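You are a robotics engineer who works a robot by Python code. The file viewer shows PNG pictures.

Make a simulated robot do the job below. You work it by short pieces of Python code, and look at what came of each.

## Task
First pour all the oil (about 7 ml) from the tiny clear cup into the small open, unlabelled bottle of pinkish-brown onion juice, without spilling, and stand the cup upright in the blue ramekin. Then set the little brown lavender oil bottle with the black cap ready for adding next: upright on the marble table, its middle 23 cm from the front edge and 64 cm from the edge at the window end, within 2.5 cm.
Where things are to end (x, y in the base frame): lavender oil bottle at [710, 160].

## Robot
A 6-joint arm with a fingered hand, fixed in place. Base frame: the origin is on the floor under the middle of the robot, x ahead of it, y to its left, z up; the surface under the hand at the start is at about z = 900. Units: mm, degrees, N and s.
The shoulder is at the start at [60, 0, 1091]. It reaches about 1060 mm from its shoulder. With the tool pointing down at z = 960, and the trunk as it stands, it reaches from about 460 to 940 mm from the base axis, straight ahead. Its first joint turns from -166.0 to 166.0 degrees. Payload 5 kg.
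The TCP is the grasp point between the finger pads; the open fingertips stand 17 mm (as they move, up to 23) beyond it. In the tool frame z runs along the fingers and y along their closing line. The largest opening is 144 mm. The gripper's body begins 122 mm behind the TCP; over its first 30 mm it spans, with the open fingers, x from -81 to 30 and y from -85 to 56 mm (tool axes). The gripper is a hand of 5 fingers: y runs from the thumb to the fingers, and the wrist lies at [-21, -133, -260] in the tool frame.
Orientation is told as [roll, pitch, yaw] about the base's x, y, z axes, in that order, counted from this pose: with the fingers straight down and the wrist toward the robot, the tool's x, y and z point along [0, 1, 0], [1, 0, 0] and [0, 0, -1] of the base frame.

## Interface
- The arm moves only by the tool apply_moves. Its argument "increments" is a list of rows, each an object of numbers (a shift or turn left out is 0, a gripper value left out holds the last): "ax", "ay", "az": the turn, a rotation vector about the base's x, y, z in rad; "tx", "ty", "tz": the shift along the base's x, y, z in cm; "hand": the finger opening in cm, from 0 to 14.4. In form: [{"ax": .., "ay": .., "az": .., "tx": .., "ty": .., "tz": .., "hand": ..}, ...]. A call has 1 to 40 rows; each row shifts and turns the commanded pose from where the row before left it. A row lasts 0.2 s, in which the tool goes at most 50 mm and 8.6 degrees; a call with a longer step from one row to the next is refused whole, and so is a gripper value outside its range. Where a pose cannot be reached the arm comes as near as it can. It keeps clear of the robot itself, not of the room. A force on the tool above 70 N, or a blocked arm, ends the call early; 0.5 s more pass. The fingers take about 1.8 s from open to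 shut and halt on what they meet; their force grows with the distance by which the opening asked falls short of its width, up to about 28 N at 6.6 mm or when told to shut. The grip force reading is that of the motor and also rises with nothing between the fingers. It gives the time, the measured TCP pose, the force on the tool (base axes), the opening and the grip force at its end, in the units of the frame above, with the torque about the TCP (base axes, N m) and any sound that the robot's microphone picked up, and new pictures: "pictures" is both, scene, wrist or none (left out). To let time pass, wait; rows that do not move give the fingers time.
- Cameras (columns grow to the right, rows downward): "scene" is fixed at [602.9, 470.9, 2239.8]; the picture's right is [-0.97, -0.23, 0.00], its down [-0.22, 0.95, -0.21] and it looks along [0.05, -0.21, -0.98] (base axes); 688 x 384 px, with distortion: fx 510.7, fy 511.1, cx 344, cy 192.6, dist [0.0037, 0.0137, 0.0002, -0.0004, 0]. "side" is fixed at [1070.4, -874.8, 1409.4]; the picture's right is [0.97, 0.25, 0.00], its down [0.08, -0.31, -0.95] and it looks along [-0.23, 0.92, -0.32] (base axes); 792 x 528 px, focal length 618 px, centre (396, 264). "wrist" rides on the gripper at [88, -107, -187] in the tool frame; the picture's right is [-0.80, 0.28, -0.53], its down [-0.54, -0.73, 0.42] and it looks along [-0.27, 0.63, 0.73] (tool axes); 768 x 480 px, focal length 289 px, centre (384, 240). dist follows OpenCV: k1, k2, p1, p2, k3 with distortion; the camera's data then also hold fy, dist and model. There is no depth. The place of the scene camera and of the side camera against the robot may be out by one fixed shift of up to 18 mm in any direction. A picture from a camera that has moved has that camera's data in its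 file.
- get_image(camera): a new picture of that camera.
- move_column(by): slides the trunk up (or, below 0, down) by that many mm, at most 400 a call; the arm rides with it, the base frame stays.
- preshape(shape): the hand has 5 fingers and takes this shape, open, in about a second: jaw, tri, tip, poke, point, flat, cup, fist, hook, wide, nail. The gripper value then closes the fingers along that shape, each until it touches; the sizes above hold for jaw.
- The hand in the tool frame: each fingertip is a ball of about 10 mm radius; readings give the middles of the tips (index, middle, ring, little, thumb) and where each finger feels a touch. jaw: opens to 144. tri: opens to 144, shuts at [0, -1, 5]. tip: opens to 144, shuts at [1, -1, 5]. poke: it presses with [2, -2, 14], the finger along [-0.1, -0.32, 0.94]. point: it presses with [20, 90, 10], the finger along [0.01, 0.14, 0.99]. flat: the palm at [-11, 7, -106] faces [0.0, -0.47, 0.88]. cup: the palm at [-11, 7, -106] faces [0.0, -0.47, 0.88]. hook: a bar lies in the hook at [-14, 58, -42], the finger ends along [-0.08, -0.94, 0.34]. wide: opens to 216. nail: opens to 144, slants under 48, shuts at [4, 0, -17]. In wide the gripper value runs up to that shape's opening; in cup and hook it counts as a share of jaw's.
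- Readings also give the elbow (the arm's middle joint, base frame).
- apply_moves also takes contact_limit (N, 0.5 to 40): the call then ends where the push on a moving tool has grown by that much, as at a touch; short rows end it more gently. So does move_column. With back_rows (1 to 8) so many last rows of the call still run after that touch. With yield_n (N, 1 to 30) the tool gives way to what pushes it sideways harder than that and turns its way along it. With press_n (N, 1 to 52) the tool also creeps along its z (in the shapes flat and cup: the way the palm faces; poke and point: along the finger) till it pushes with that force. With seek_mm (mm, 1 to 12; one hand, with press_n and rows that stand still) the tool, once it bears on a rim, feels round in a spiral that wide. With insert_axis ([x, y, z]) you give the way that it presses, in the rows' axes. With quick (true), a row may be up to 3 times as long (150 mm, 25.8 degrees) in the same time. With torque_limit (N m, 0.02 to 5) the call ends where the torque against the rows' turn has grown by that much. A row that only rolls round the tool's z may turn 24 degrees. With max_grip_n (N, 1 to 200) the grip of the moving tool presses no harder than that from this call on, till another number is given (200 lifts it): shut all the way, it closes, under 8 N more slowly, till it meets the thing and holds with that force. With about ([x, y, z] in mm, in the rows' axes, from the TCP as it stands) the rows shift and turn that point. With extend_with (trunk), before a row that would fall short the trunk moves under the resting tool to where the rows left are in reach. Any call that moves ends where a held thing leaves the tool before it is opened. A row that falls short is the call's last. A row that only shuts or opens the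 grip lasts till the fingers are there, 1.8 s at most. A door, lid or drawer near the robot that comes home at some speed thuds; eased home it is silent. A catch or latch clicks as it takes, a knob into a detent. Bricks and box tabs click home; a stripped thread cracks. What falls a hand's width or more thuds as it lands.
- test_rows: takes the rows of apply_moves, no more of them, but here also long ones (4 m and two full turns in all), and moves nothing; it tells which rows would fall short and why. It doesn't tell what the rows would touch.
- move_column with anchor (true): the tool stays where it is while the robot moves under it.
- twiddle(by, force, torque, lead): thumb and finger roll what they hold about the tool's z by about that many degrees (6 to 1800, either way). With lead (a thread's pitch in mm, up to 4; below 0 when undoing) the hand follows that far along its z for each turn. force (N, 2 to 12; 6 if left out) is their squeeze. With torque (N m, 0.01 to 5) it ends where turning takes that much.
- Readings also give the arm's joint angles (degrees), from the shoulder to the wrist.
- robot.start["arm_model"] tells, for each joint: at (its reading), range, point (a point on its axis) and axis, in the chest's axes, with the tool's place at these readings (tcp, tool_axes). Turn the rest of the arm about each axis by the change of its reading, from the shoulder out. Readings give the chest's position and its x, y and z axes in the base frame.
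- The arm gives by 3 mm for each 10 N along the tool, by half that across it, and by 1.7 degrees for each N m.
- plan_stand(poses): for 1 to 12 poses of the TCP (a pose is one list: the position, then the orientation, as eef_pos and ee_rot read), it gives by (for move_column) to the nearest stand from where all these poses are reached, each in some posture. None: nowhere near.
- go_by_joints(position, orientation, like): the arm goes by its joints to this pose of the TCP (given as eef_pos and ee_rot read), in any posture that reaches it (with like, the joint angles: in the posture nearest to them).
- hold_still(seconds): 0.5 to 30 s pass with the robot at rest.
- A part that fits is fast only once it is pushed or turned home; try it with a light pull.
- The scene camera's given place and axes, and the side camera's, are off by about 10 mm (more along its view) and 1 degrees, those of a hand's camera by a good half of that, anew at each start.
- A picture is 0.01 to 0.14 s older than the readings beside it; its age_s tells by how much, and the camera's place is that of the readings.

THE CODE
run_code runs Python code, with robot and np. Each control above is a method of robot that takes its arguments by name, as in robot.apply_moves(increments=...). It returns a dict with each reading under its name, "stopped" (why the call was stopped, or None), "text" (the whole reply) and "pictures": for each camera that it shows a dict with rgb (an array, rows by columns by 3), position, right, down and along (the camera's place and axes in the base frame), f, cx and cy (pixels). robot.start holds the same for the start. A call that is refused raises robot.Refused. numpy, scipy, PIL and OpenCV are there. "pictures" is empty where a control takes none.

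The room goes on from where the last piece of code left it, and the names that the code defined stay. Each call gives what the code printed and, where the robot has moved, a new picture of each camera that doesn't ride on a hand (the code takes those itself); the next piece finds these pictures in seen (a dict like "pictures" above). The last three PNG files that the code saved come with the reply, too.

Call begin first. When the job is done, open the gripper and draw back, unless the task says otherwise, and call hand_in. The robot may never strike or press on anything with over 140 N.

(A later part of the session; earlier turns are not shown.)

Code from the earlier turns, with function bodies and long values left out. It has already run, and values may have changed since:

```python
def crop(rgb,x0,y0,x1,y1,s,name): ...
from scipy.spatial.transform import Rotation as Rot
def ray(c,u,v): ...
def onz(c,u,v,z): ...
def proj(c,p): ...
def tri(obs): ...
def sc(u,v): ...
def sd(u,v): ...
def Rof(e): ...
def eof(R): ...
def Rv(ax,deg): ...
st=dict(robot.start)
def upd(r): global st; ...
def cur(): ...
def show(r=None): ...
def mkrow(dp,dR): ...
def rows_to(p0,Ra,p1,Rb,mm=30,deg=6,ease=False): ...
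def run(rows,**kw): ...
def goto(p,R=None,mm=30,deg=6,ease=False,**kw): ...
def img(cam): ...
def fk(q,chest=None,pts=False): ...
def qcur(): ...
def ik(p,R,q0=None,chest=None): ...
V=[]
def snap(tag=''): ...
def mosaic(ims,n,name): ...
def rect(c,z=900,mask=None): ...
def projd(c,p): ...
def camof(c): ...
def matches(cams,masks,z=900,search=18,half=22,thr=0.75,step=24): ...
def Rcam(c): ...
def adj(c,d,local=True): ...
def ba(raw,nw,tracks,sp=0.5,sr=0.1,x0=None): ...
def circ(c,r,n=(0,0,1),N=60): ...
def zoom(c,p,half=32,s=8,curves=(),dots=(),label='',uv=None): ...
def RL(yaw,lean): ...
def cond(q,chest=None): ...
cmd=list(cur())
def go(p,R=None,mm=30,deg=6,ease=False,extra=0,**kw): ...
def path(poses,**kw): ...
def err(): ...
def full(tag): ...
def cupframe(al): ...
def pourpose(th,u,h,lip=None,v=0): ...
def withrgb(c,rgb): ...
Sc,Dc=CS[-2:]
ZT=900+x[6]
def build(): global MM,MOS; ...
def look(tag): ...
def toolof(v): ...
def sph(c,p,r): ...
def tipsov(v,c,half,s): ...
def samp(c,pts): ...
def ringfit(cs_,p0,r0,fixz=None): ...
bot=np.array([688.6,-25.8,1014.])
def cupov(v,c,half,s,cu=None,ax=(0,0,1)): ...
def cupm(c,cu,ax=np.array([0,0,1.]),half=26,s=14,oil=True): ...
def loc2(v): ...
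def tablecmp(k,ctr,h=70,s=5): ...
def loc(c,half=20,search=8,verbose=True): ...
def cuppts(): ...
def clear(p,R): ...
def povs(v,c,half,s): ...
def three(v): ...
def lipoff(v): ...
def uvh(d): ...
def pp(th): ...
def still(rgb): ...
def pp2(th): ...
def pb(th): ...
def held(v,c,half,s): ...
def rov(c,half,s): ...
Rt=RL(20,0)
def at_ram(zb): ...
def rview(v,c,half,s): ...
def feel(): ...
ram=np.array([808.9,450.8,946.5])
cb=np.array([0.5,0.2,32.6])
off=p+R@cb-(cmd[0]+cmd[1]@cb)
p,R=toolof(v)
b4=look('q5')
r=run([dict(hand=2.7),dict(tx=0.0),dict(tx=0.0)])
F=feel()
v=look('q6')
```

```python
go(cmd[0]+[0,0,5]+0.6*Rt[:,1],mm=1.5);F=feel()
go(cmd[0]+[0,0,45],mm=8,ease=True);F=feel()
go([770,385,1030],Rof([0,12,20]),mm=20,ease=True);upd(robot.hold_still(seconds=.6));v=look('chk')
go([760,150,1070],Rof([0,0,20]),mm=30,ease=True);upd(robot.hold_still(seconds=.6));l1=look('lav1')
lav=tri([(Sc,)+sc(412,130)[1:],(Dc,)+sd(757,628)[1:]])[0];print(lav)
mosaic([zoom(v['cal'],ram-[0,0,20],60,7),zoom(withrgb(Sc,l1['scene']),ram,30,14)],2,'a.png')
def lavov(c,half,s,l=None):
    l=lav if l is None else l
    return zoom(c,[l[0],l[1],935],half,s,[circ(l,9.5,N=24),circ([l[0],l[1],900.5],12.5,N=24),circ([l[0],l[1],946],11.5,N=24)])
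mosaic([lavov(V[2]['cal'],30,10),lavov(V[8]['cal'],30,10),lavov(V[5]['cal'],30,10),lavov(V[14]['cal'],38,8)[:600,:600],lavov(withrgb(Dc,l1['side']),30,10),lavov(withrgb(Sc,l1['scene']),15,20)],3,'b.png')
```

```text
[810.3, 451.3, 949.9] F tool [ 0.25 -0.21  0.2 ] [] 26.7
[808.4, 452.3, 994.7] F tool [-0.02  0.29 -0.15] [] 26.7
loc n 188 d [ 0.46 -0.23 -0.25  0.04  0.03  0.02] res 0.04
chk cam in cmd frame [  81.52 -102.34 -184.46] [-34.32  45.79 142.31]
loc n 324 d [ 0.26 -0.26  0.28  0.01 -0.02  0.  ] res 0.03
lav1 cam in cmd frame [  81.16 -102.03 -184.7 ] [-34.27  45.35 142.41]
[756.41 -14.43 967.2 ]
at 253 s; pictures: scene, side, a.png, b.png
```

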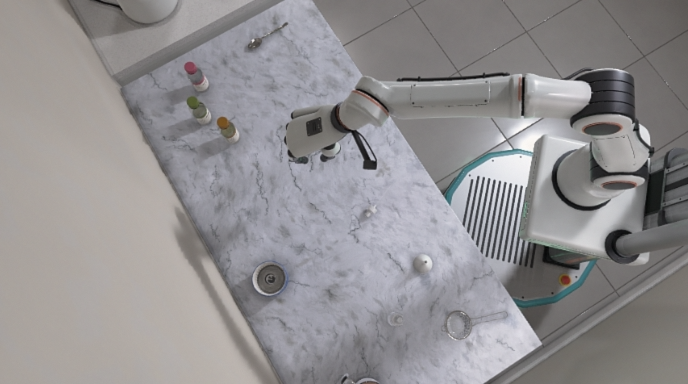

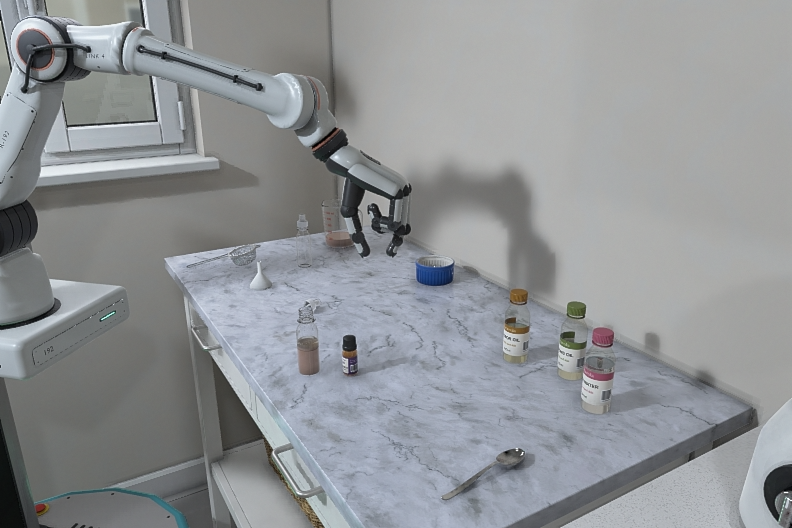

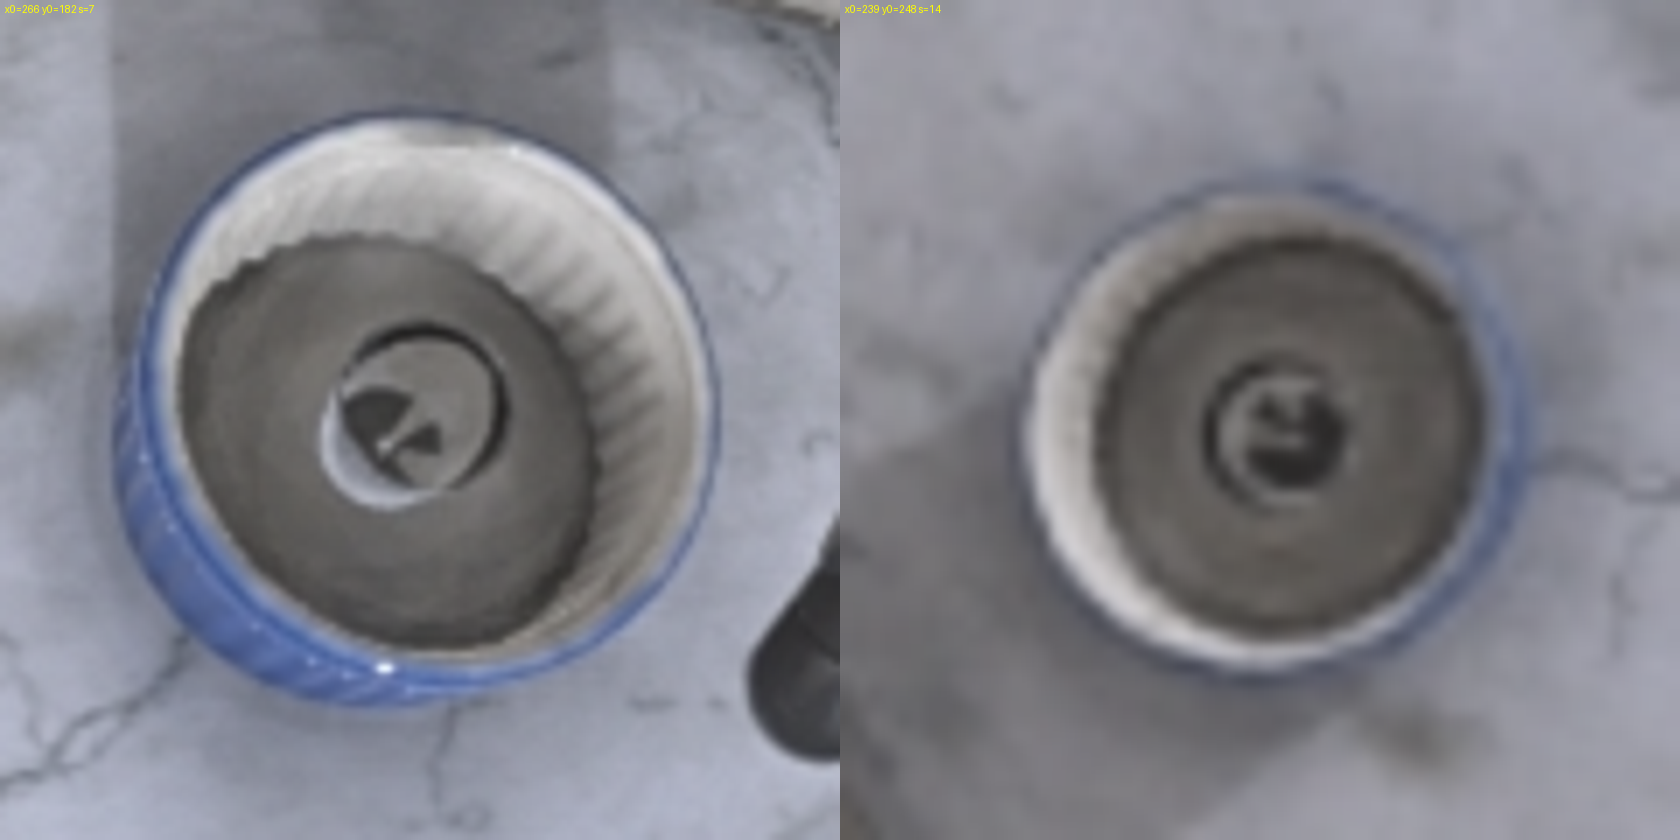

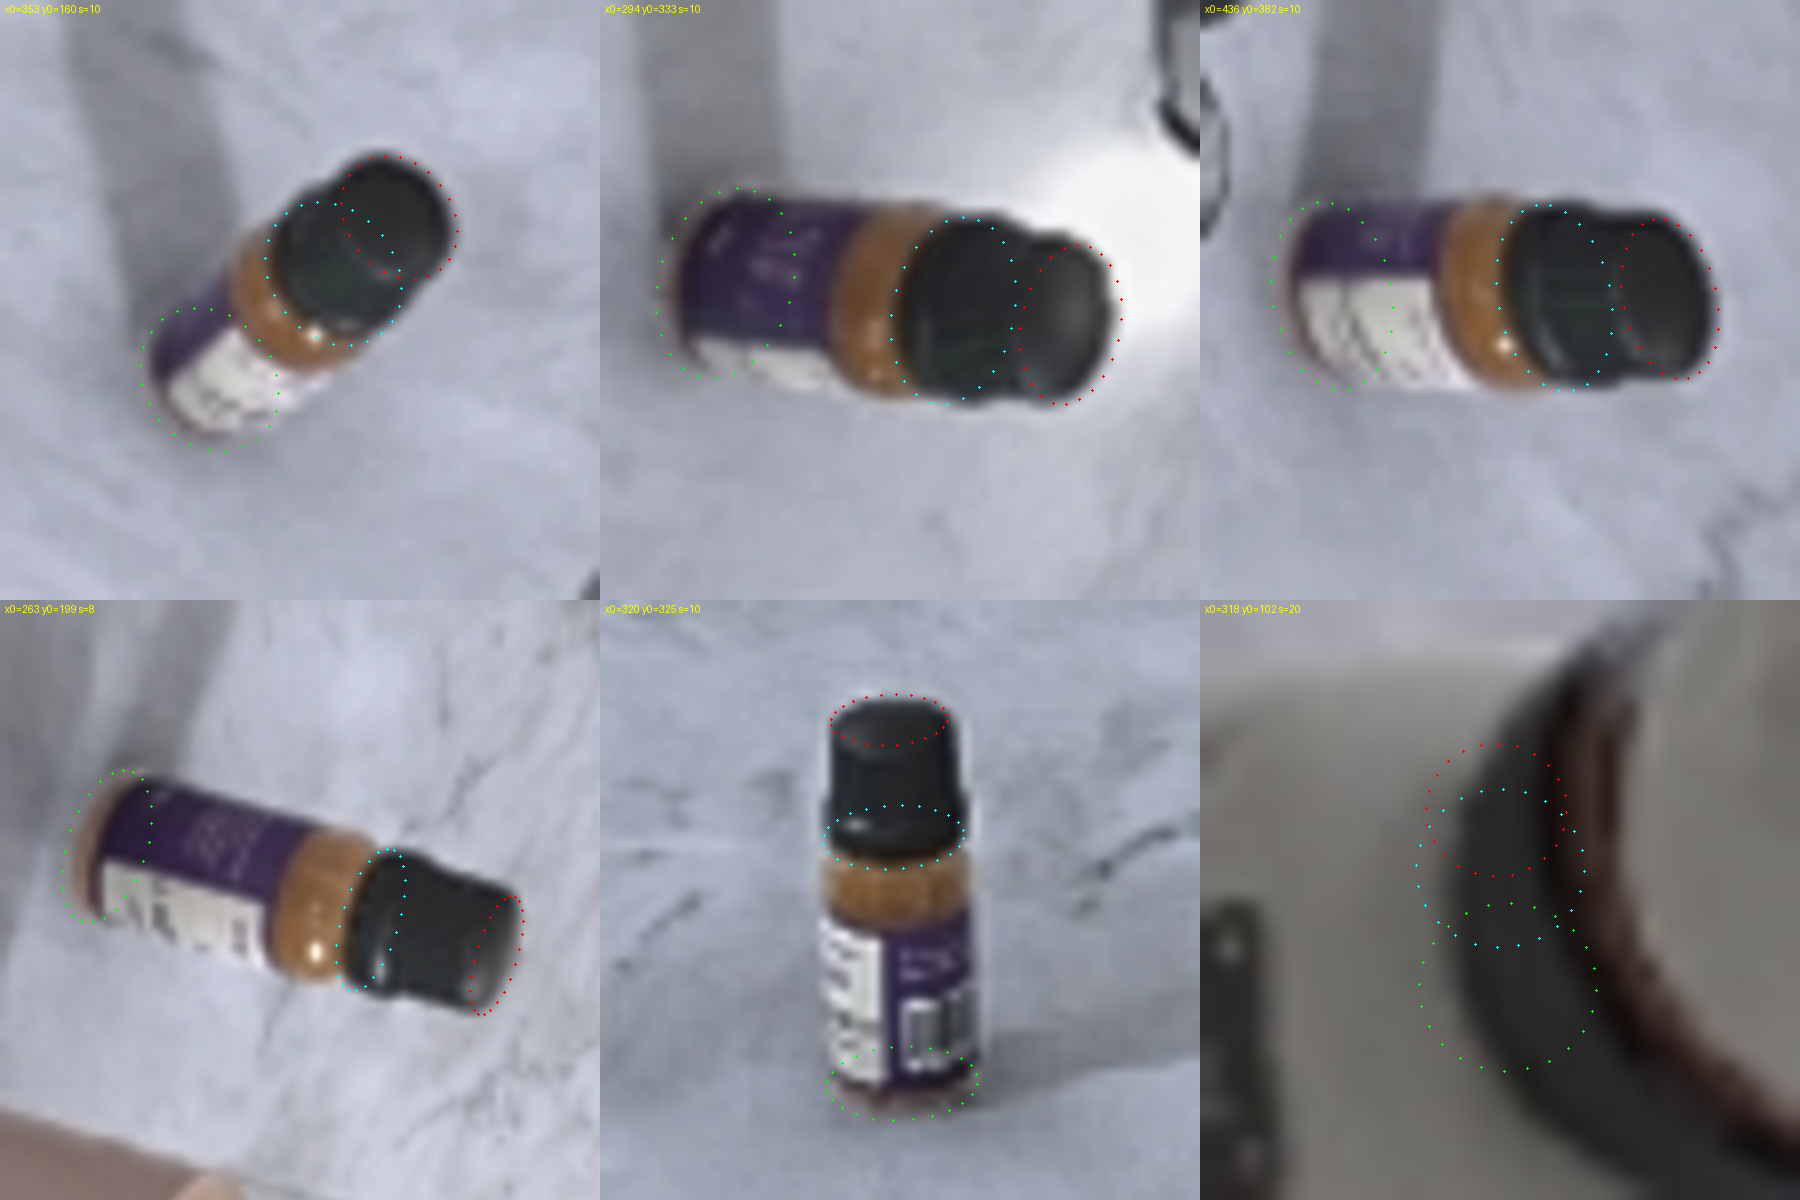

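```python
lav=np.array([756.6,-14.4,967.]);Rl=RL(72,-18);pc=np.array([0.4,-1.2,4.5])
gp=np.array([lav[0],lav[1],932.])-Rl@pc;pl=np.array([710,160,932.])-Rl@pc
q=qcur();way=[(gp+[0,0,150],Rl),(gp,Rl),(gp+[0,0,130],Rl),(pl+[0,0,130],Rl),(pl,Rl)]
rows=[];a,b=cmd
for p_,R_ in way:
    for s_ in np.linspace(0,1,6)[1:]:
        Ri=Rot.from_rotvec(Rot.from_matrix(R_@b.T).as_rotvec()*s_).as_matrix()@b;q,e=ik(a+(p_-a)*s_,Ri,q)
    print(round(e,1),round(cond(q),2),q.round(),fk(q,pts=True)[2][[2,4,5]].round().tolist());rows+=rows_to(a,b,p_,R_,1000,180);a,b=p_,R_
t=robot.test_rows(increments=rows)['text'];print(t)
print('onion neck in tool frame',Rl.T@(bot-gp),Rl.T@(bot-[0,0,35]-gp))
if 'every row is in reach' in t:
    go(gp+[0,0,150],Rl,mm=20,deg=6,ease=True);run([dict(hand=4.6),dict(tx=0.0)])
    go(gp+[0,0,70],Rl,mm=10,contact_limit=3);upd(robot.hold_still(seconds=.6));show();v=look('lav2')
    p,R=toolof(v);print('pinch',p+R@pc)
    mosaic([zoom(v['cal'],p,90,5,[circ(lav,9.5,N=24),circ(bot,11,N=24)]),zoom(withrgb(Dc,v['side']),p,75,6)],2,'a.png')
```

```text
26.0 0.0 [  13.   67.   12.   -9.  135. -119.] [[393.0, -78.0, 1209.0], [778.0, -168.0, 1324.0], [779.0, -123.0, 1271.0]]
5.2 0.0 [  13.   79.   12.   -4.  125. -119.] [[406.0, -79.0, 1141.0], [806.0, -171.0, 1178.0], [804.0, -125.0, 1124.0]]
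22.0 0.0 [  13.   69.   12.   -9.  134. -119.] [[396.0, -78.0, 1200.0], [784.0, -169.0, 1305.0], [784.0, -123.0, 1252.0]]
24.0 0.06 [  -0.   74.    2.   -9.  135. -105.] [[411.0, 4.0, 1171.0], [799.0, 7.0, 1311.0], [792.0, 52.0, 1257.0]]
41.0 0.06 [  -1.   84.    2.   -4.  126. -105.] [[417.0, 4.0, 1108.0], [823.0, 8.0, 1175.0], [813.0, 53.0, 1122.0]]
would fall short: row 1, 2, 3, 4 (row 1: the arm is stretched; short by 24.0 mm and 8.0 degrees; another posture of the arm reaches the last pose; with extend_with the robot looks for a place from which the rows are in reach)
fingertips at the last pose, as now bent (base frame): [[718.0, 185.0, 928.0], [741.0, 147.0, 993.0], [765.0, 134.0, 997.0], [782.0, 127.0, 1001.0], [703.0, 138.0, 930.0]]
onion neck in tool frame [ 83.9  -33.06 -54.59] [ 73.08 -33.06 -21.3 ]
at 253 s; pictures: scene, side
```

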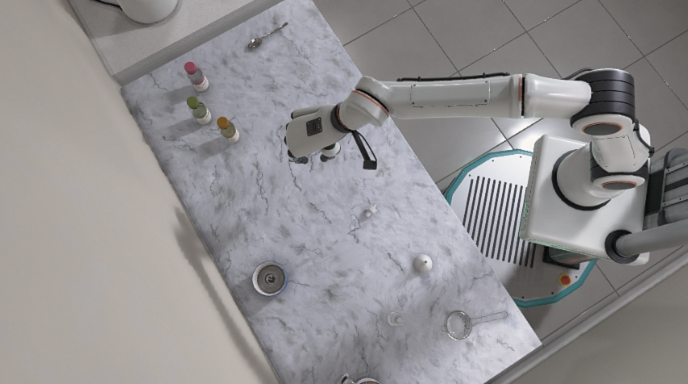

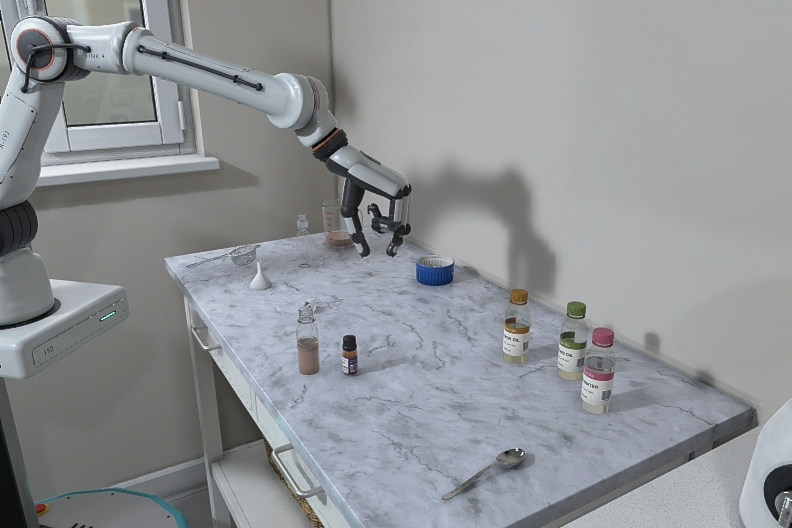

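```python
Rl=RL(55,-8)
gp=np.array([lav[0],lav[1],934.])-Rl@pc;pl=np.array([710,160,934.])-Rl@pc
q=qcur();way=[(gp+[0,0,140],Rl),(gp,Rl),(gp+[0,0,125],Rl),(pl+[0,0,125],Rl),(pl,Rl)]
rows=[];a,b=cmd
for p_,R_ in way:
    for s_ in np.linspace(0,1,6)[1:]:
        Ri=Rot.from_rotvec(Rot.from_matrix(R_@b.T).as_rotvec()*s_).as_matrix()@b;q,e=ik(a+(p_-a)*s_,Ri,q)
    print(round(e,1),round(cond(q),2),q.round(),fk(q,pts=True)[2][[2,4,5]].round().tolist());rows+=rows_to(a,b,p_,R_,1000,180);a,b=p_,R_
t=robot.test_rows(increments=rows)['text'];print(t)
print('onion neck in tool frame',Rl.T@(bot-gp),Rl.T@(bot-[0,0,35]-gp))
if 'every row is in reach' in t:
    go(gp+[0,0,140],Rl,mm=20,deg=6,ease=True);run([dict(hand=4.6),dict(tx=0.0)])
    go(gp+[0,0,60],Rl,mm=10,contact_limit=2);upd(robot.hold_still(seconds=.6));show();v=look('lav2')
    p,R=toolof(v);print('pinch',p+R@pc)
    mosaic([zoom(v['cal'],p,90,5,[circ(lav,9.5,N=24),circ(bot,11,N=24)]),zoom(withrgb(Dc,v['side']),p,75,6)],2,'a.png')
```

```text
0.0 0.22 [  13.   44.   52.   10.   94. -100.] [[327.0, -62.0, 1336.0], [729.0, -156.0, 1333.0], [746.0, -117.0, 1278.0]]
0.0 0.27 [  13.   49.   64.   19.   78. -104.] [[345.0, -66.0, 1313.0], [729.0, -156.0, 1193.0], [746.0, -117.0, 1138.0]]
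0.0 0.23 [  13.   44.   54.   11.   92. -100.] [[328.0, -62.0, 1336.0], [729.0, -156.0, 1318.0], [746.0, -117.0, 1263.0]]
0.0 0.31 [ -2.  31.  75.  18.  73. -86.] [[277.0, 7.0, 1392.0], [682.0, 18.0, 1318.0], [700.0, 57.0, 1263.0]]
0.0 0.32 [ -2.  38.  82.  29.  59. -93.] [[308.0, 8.0, 1365.0], [682.0, 18.0, 1193.0], [700.0, 57.0, 1138.0]]
every row is in reach
fingertips at the last pose, as now bent (base frame): [[725.0, 181.0, 929.0], [726.0, 145.0, 1000.0], [744.0, 126.0, 1009.0], [758.0, 116.0, 1015.0], [697.0, 141.0, 932.0]]
onion neck in tool frame [ 60.22 -49.54 -67.88] [ 55.35 -49.54 -33.22]
t 260.9 pos [757.5, -14.8, 995.4] rot [8.1, 0.6, 54.7] F [0.4, -0.1, 0.3] w 45.6 gf 0.0 q [13.0, 45.5, 0.0, 60.5, 15.0, 83.3, -101.5] stop None
loc n 410 d [-0.26 -0.18  0.39 -0.02  0.05  0.09] res 0.03
lav2 cam in cmd frame [  81.7  -102.48 -185.37] [-34.69  45.24 142.67]
pinch [756.63 -14.93 991.95]
at 261 s; pictures: scene, side, a.png
```

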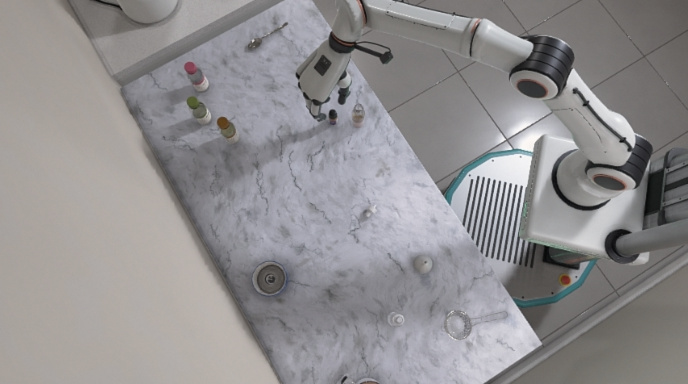

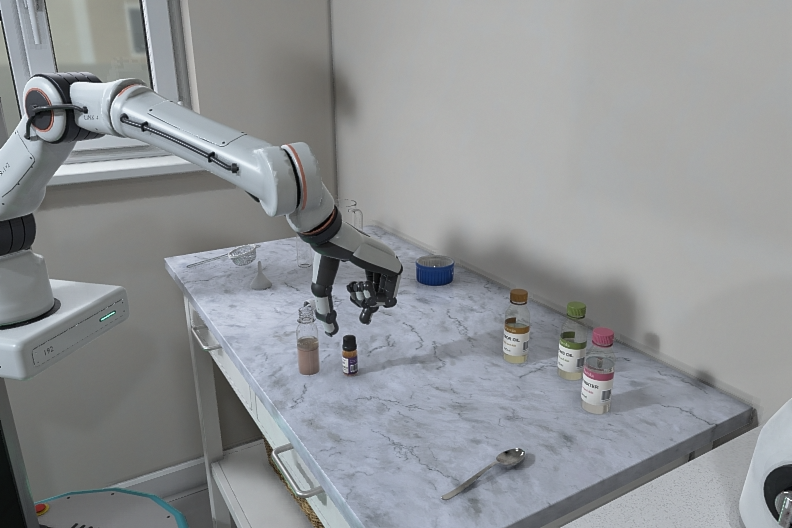

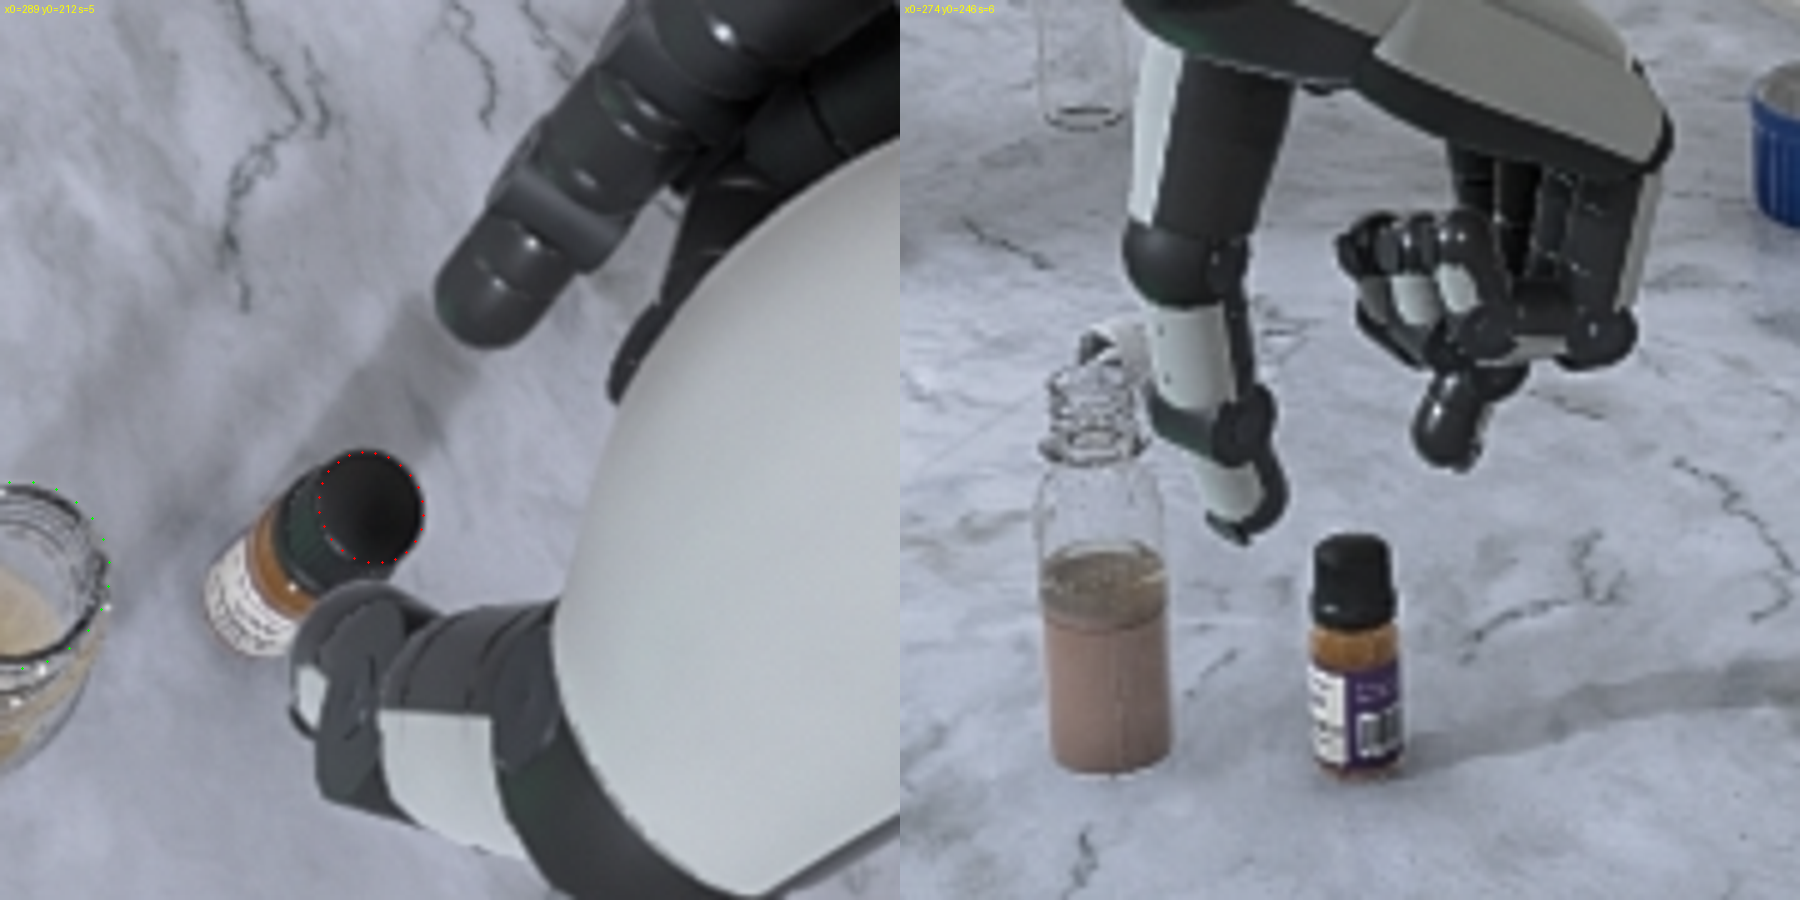

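```python
off=p+R@pc-(cmd[0]+cmd[1]@pc);print(off)
r=go(gp+[0,0,1]-off,Rl,mm=4,contact_limit=1.8);Rt=Rl;F=feel();v=look('lav3');p,R=toolof(v);print('pinch',p+R@pc,st['fingertips'])
mosaic([zoom(v['cal'],p-[0,0,0],150,3,[circ(lav,9.5,N=24),circ(bot,11,N=24)]),zoom(withrgb(Dc,v['side']),p+[0,0,30],75,6)],2,'a.png')
```

```text
[ 0.03 -0.53 -2.05]
[758.7, -13.3, 937.9] F tool [ 0.02 -0.07  0.32] [] 45.6
loc n 305 d [-0.17  0.83 -0.3   0.07  0.08 -0.05] res 0.03
lav3 cam in cmd frame [  82.06 -101.75 -184.63] [-34.68  45.25 142.66]
pinch [756.64 -13.51 934.32] [[-0.5, 32.0, 5.9], [-11.8, -4.7, -66.5], [-35.6, -9.4, -78.5], [-52.2, -10.5, -89.0], [-0.2, -33.6, 3.6]]
at 266 s; pictures: scene, side, a.png
```

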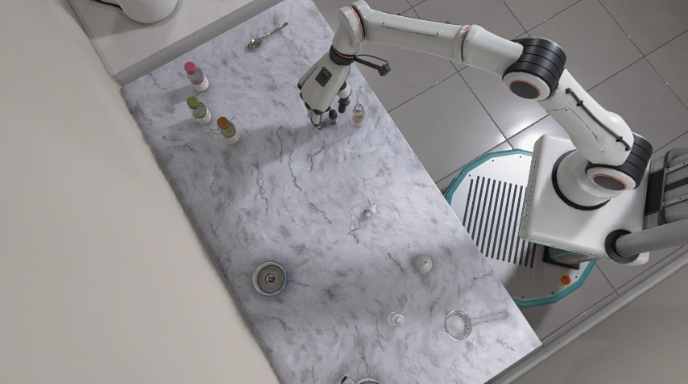

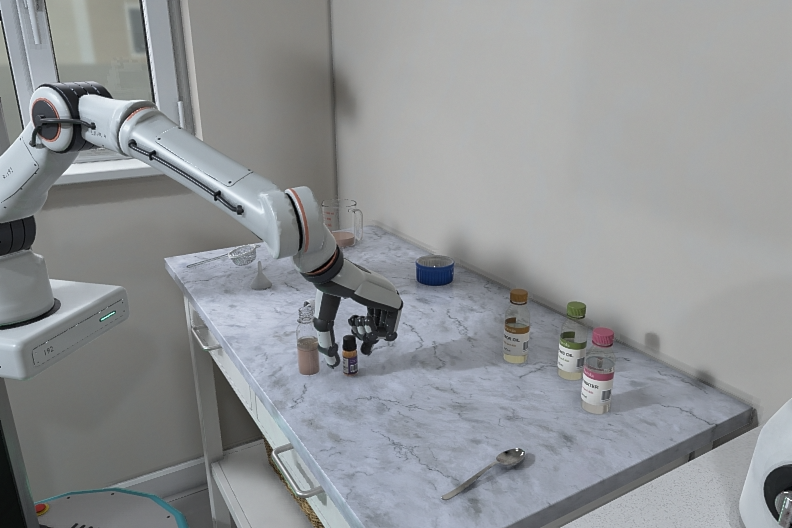

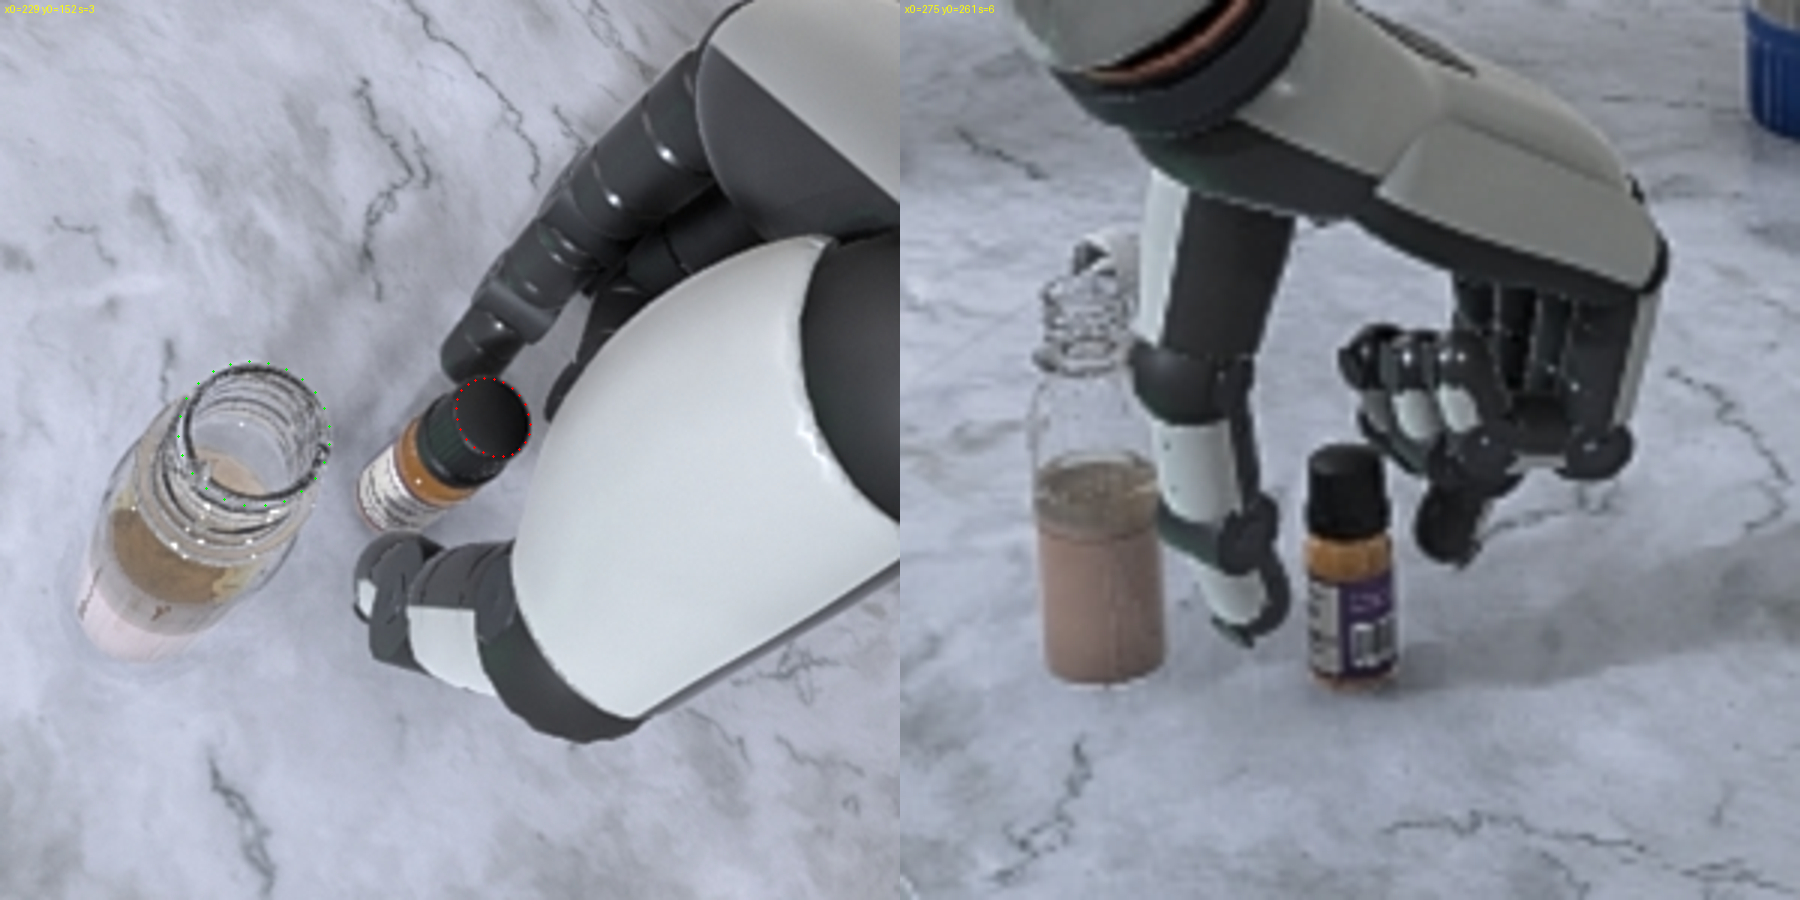

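```python
go(cmd[0]+[0,-0.5,-1.0])
r=run([dict(hand=0.0),dict(tx=0.0),dict(tx=0.0)],max_grip_n=6);F=feel();print(st['fingertips'],st['grasp_force']);m0=look('lav4');zg=toolof(m0)[0][2];print('tcp',toolof(m0)[0])
go(cmd[0]+[0,0,12],mm=3,ease=True);F=feel();m1=look('lav5')
mosaic([zoom(k['cal'],None,60,6,uv=(372,305),label=k['tag']) for k in (m0,m1)]+[zoom(withrgb(Dc,k['side']),lav-[0,0,30],40,9) for k in (m0,m1)],2,'a.png')
```

```text
[758.6, -13.2, 938.4] F tool [-0.01 -0.03  0.01] ['touch: [[0.0, 9.5, 6.3], -, -, -, [1.3, -15.5, 3.8]]'] 17.9
[[1.1, 17.7, 6.1], [-12.2, -3.0, -83.3], [-36.3, -7.0, -92.6], [-52.7, -7.9, -100.4], [0.4, -23.8, 4.3]] 5.7
loc n 304 d [ 0.38  0.01  0.25 -0.01  0.13  0.01] res 0.03
lav4 cam in cmd frame [  82.18 -101.45 -184.61] [-34.69  45.24 142.66]
tcp [758.26 -13.29 937.7 ]
[759.2, -14.8, 949.8] F tool [-0.22  0.06  0.33] ['touch: [[0.0, 10.1, 6.0], -, -, -, [0.9, -15.3, 4.3]]'] 17.9
loc n 326 d [ 0.61  0.46 -1.15  0.07 -0.01 -0.11] res 0.04
lav5 cam in cmd frame [  81.32 -102.09 -185.3 ] [-34.68  45.25 142.66]
at 271 s; pictures: scene, side, a.png
```

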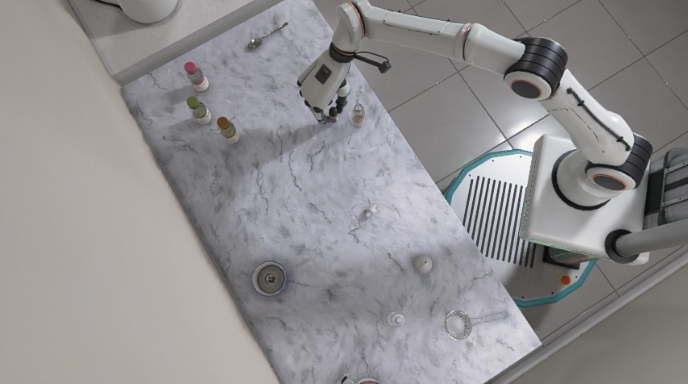

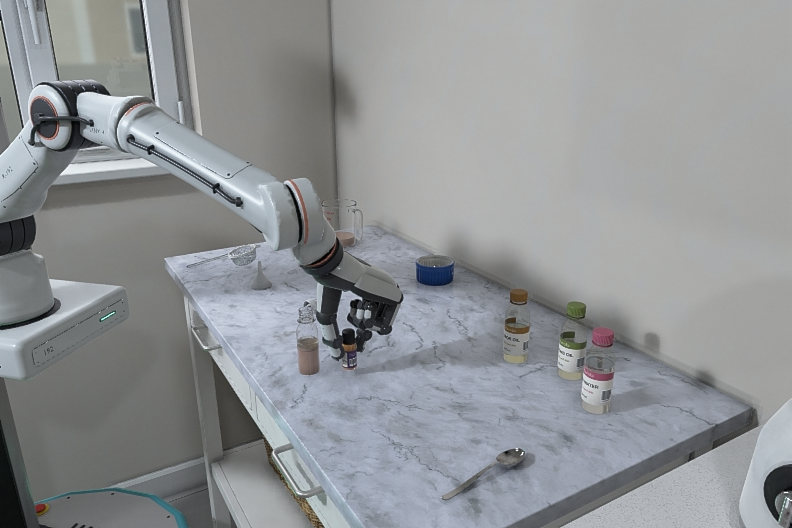

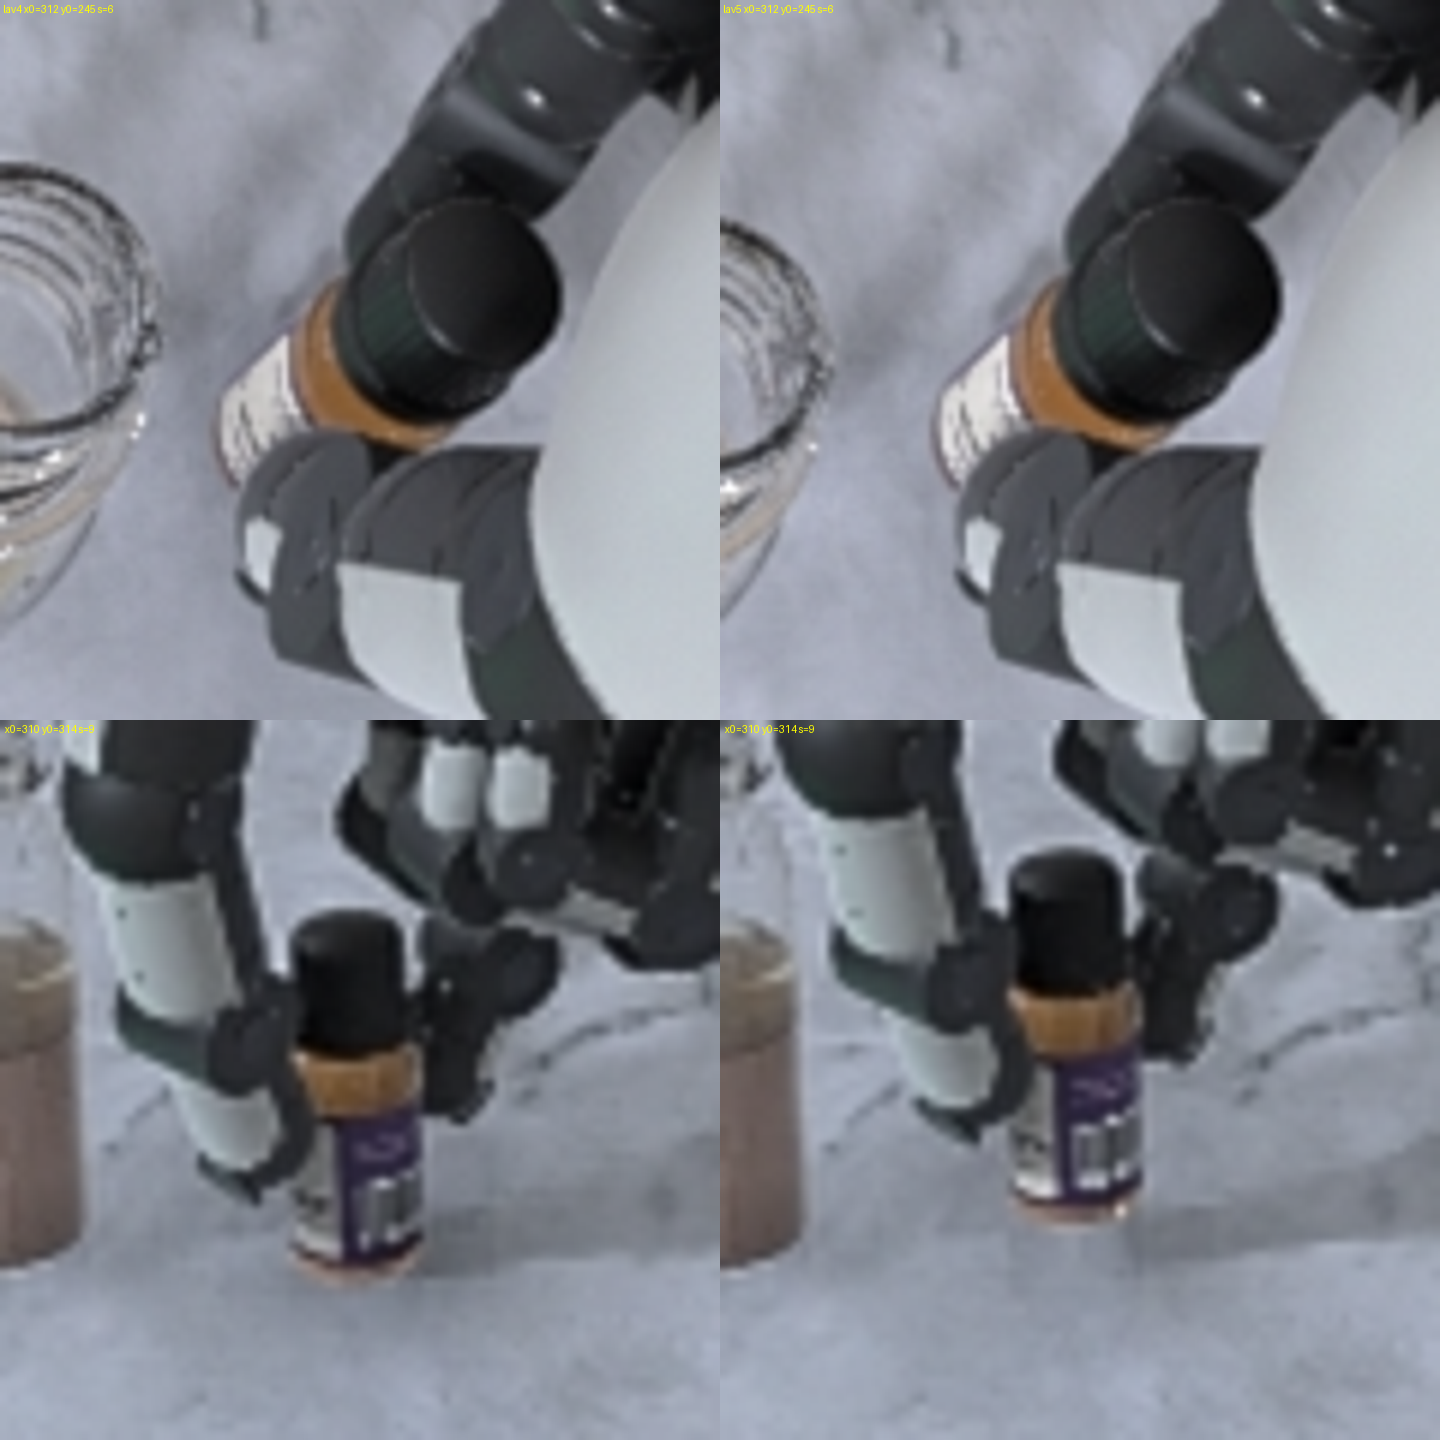

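```python
kc=[k for k in V if k['tag']=='cup1'][0]['cal']
C0=onz(kc,38,315,ZT)[:2];Fp=onz(V[2]['cal'],250,327,ZT)[:2];Fq=onz(V[9]['cal'],550,343,ZT)[:2];Wp=onz(kc,248.5,123.5,ZT)[:2]
print(C0,Fp,Fq,Wp)
df=(Fq-C0)/np.linalg.norm(Fq-C0);nf=np.array([-df[1],df[0]]);print('front dir',df,'window dir',(Wp-C0)/np.linalg.norm(Wp-C0),'check',(Fp-C0)@nf)
print('given target: from front',(np.array([710,160])-C0)@nf,'from window end',(np.array([710,160])-C0)@df)
p,R=toolof(m0);lb=R.T@(np.array([lav[0]-0.6,lav[1]-0.9,900.5])-p);print('base in tool',lb)
go(cmd[0]+[0,0,110],mm=15,ease=True)
go(np.array([710,160,1022.])-Rl@lb,mm=22,ease=True)
go(np.array([710,160,910.])-Rl@lb,mm=14,ease=True);F=feel();k=look('pl1');p,R=toolof(k);b_=p+R@lb;print('base',b_)
mosaic([zoom(k['cal'],None,60,6,uv=(372,305),label=k['tag']),zoom(withrgb(Dc,k['side']),b_+[0,0,30],40,9)],2,'a.png')
```

```text
[ 95.21 444.16] [501.87  40.45] [ 868.15 -318.22] [464.62 799.11]
front dir [ 0.71 -0.7 ] window dir [0.72 0.69] check -1.854456635044439
given target: from front 229.41288028782031 from window end 637.250823040537
base in tool [-4.48 -2.58 36.97]
[712.6, 162.1, 944.7] F tool [0.03 0.03 0.55] ['touch: [[-0.3, 9.9, 5.8], -, -, -, [0.7, -14.4, 4.0]]'] 17.9
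loc n 258 d [-0.4  -0.05  0.45 -0.03 -0.08  0.05] res 0.03
pl1 cam in cmd frame [  80.93 -103.57 -184.31] [-34.6   45.72 142.5 ]
base [710.11 159.54 907.31]
at 281 s; pictures: scene, side, a.png
```

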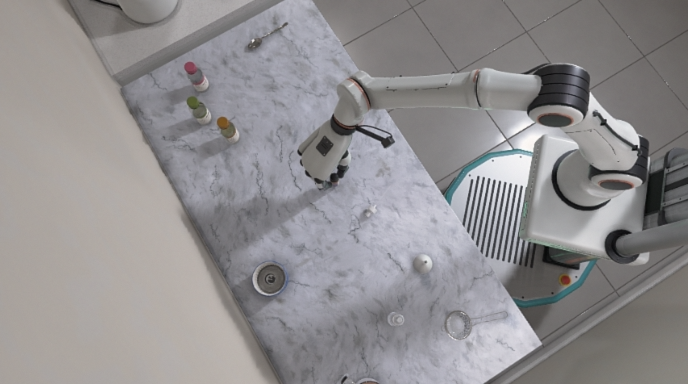

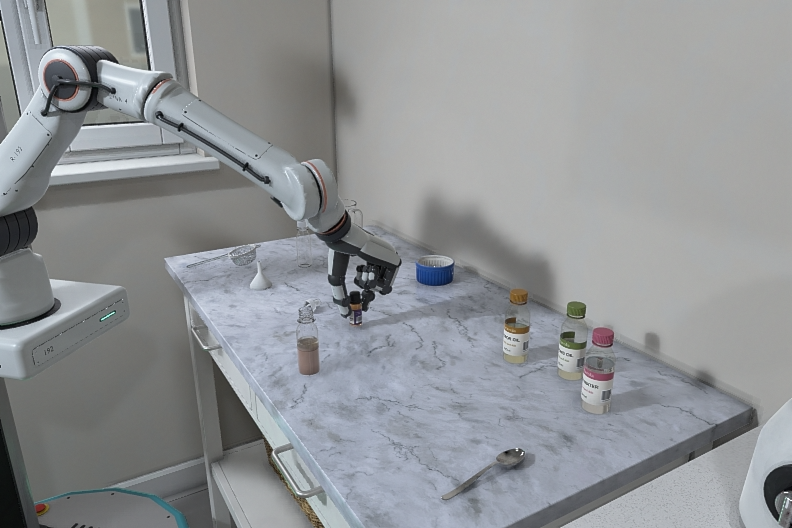

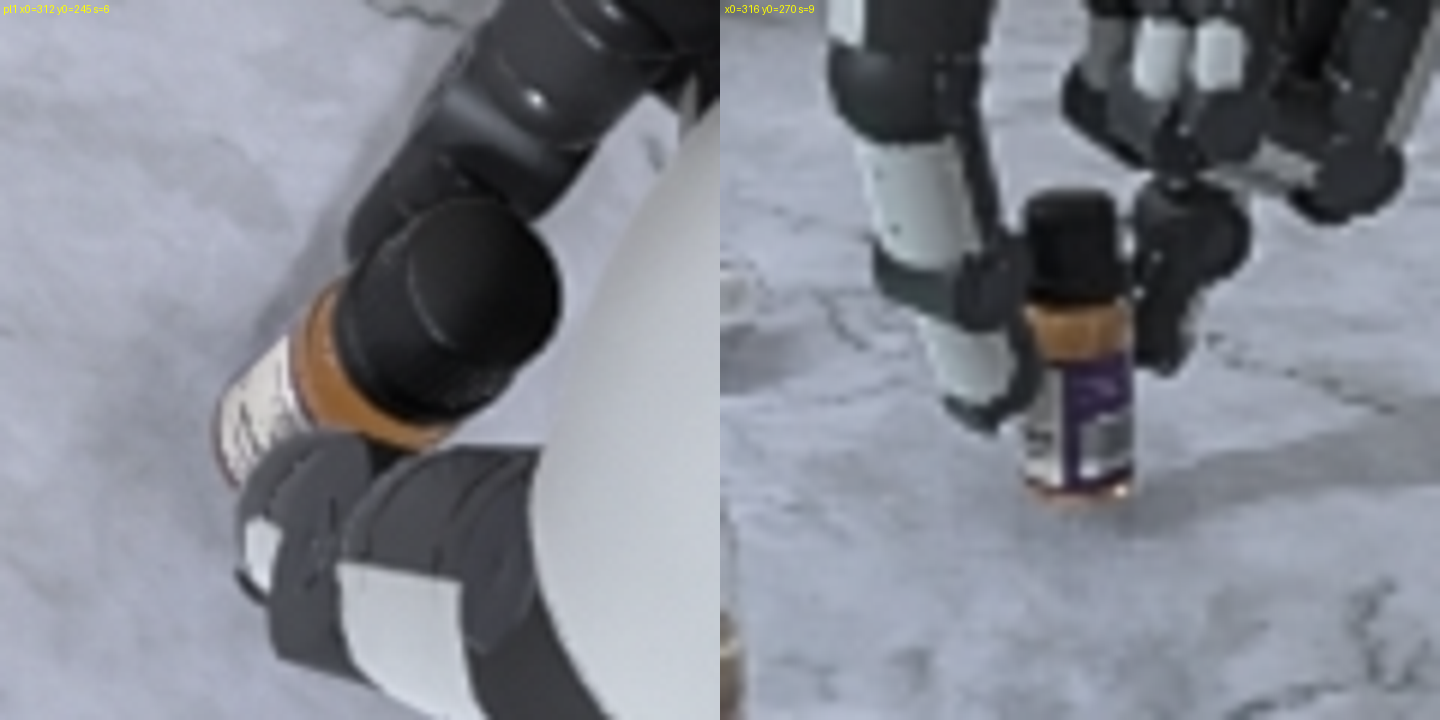

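```python
go(cmd[0]+[0.7,0.8,-5.5],mm=1.2,contact_limit=2.5);F=feel()
for i in range(7):
    if F[2]<-0.4: break
    go(cmd[0]+[0,0,-0.7]);F=feel()
if F[2]<-0.4:
    run([dict(hand=4.6),dict(tx=0.0),dict(tx=0.0),dict(tx=0.0)]);F=feel();k=look('pl2')
    go(cmd[0]+[0,0,55],mm=6,contact_limit=2);show()
    go(cmd[0]+[0,0,90],mm=20,ease=True);upd(robot.hold_still(seconds=.6));k2=look('pl3')
    L=np.array([710.5,160.3,967.])
    mosaic([zoom(k['cal'],None,60,5,uv=(372,305),label=k['tag']),lavov(k2['cal'],30,10,L),lavov(withrgb(Dc,k2['side']),30,10,L)],3,'a.png')
```

```text
[713.0, 162.0, 940.2] F tool [0.12 0.31 0.48] ['touch: [[-0.3, 9.9, 6.3], -, -, -, [0.9, -15.5, 3.9]]'] 17.9
[713.4, 161.5, 938.1] F tool [ 0.16 -0.01  0.35] ['touch: [[-0.4, 10.0, 6.3], -, -, -, [0.9, -15.3, 4.1]]'] 17.9
[713.5, 161.9, 937.9] F tool [0.14 0.   0.51] ['touch: [[1.2, 10.5, 6.0], -, -, -, [-0.4, -14.8, 3.6]]'] 17.4
[713.4, 161.7, 936.7] F tool [-0.05 -0.08 -0.92] ['touch: [[1.0, 10.4, 6.0], -, -, -, [-0.5, -14.9, 3.9]]'] 17.7
[713.4, 161.8, 936.4] F tool [ 0.08 -0.3  -0.13] [] 45.7
loc n 245 d [-0.19  0.28  1.04  0.03  0.03 -0.09] res 0.04
pl2 cam in cmd frame [  81.15 -102.72 -184.73] [-34.6   45.72 142.49]
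t 292.7 pos [712.1, 163.4, 991.8] rot [8.0, 0.3, 54.8] F [0.4, 0.6, 0.7] w 45.7 gf 0.1 q [-1.9, 34.3, 0.0, 79.8, 24.2, 64.6, -89.2] stop None
loc n 400 d [-0.11 -0.52 -0.11  0.06  0.03 -0.02] res 0.03
pl3 cam in cmd frame [  81.26 -102.95 -184.32] [-34.6   45.74 142.5 ]
at 295 s; pictures: scene, side, a.png
```

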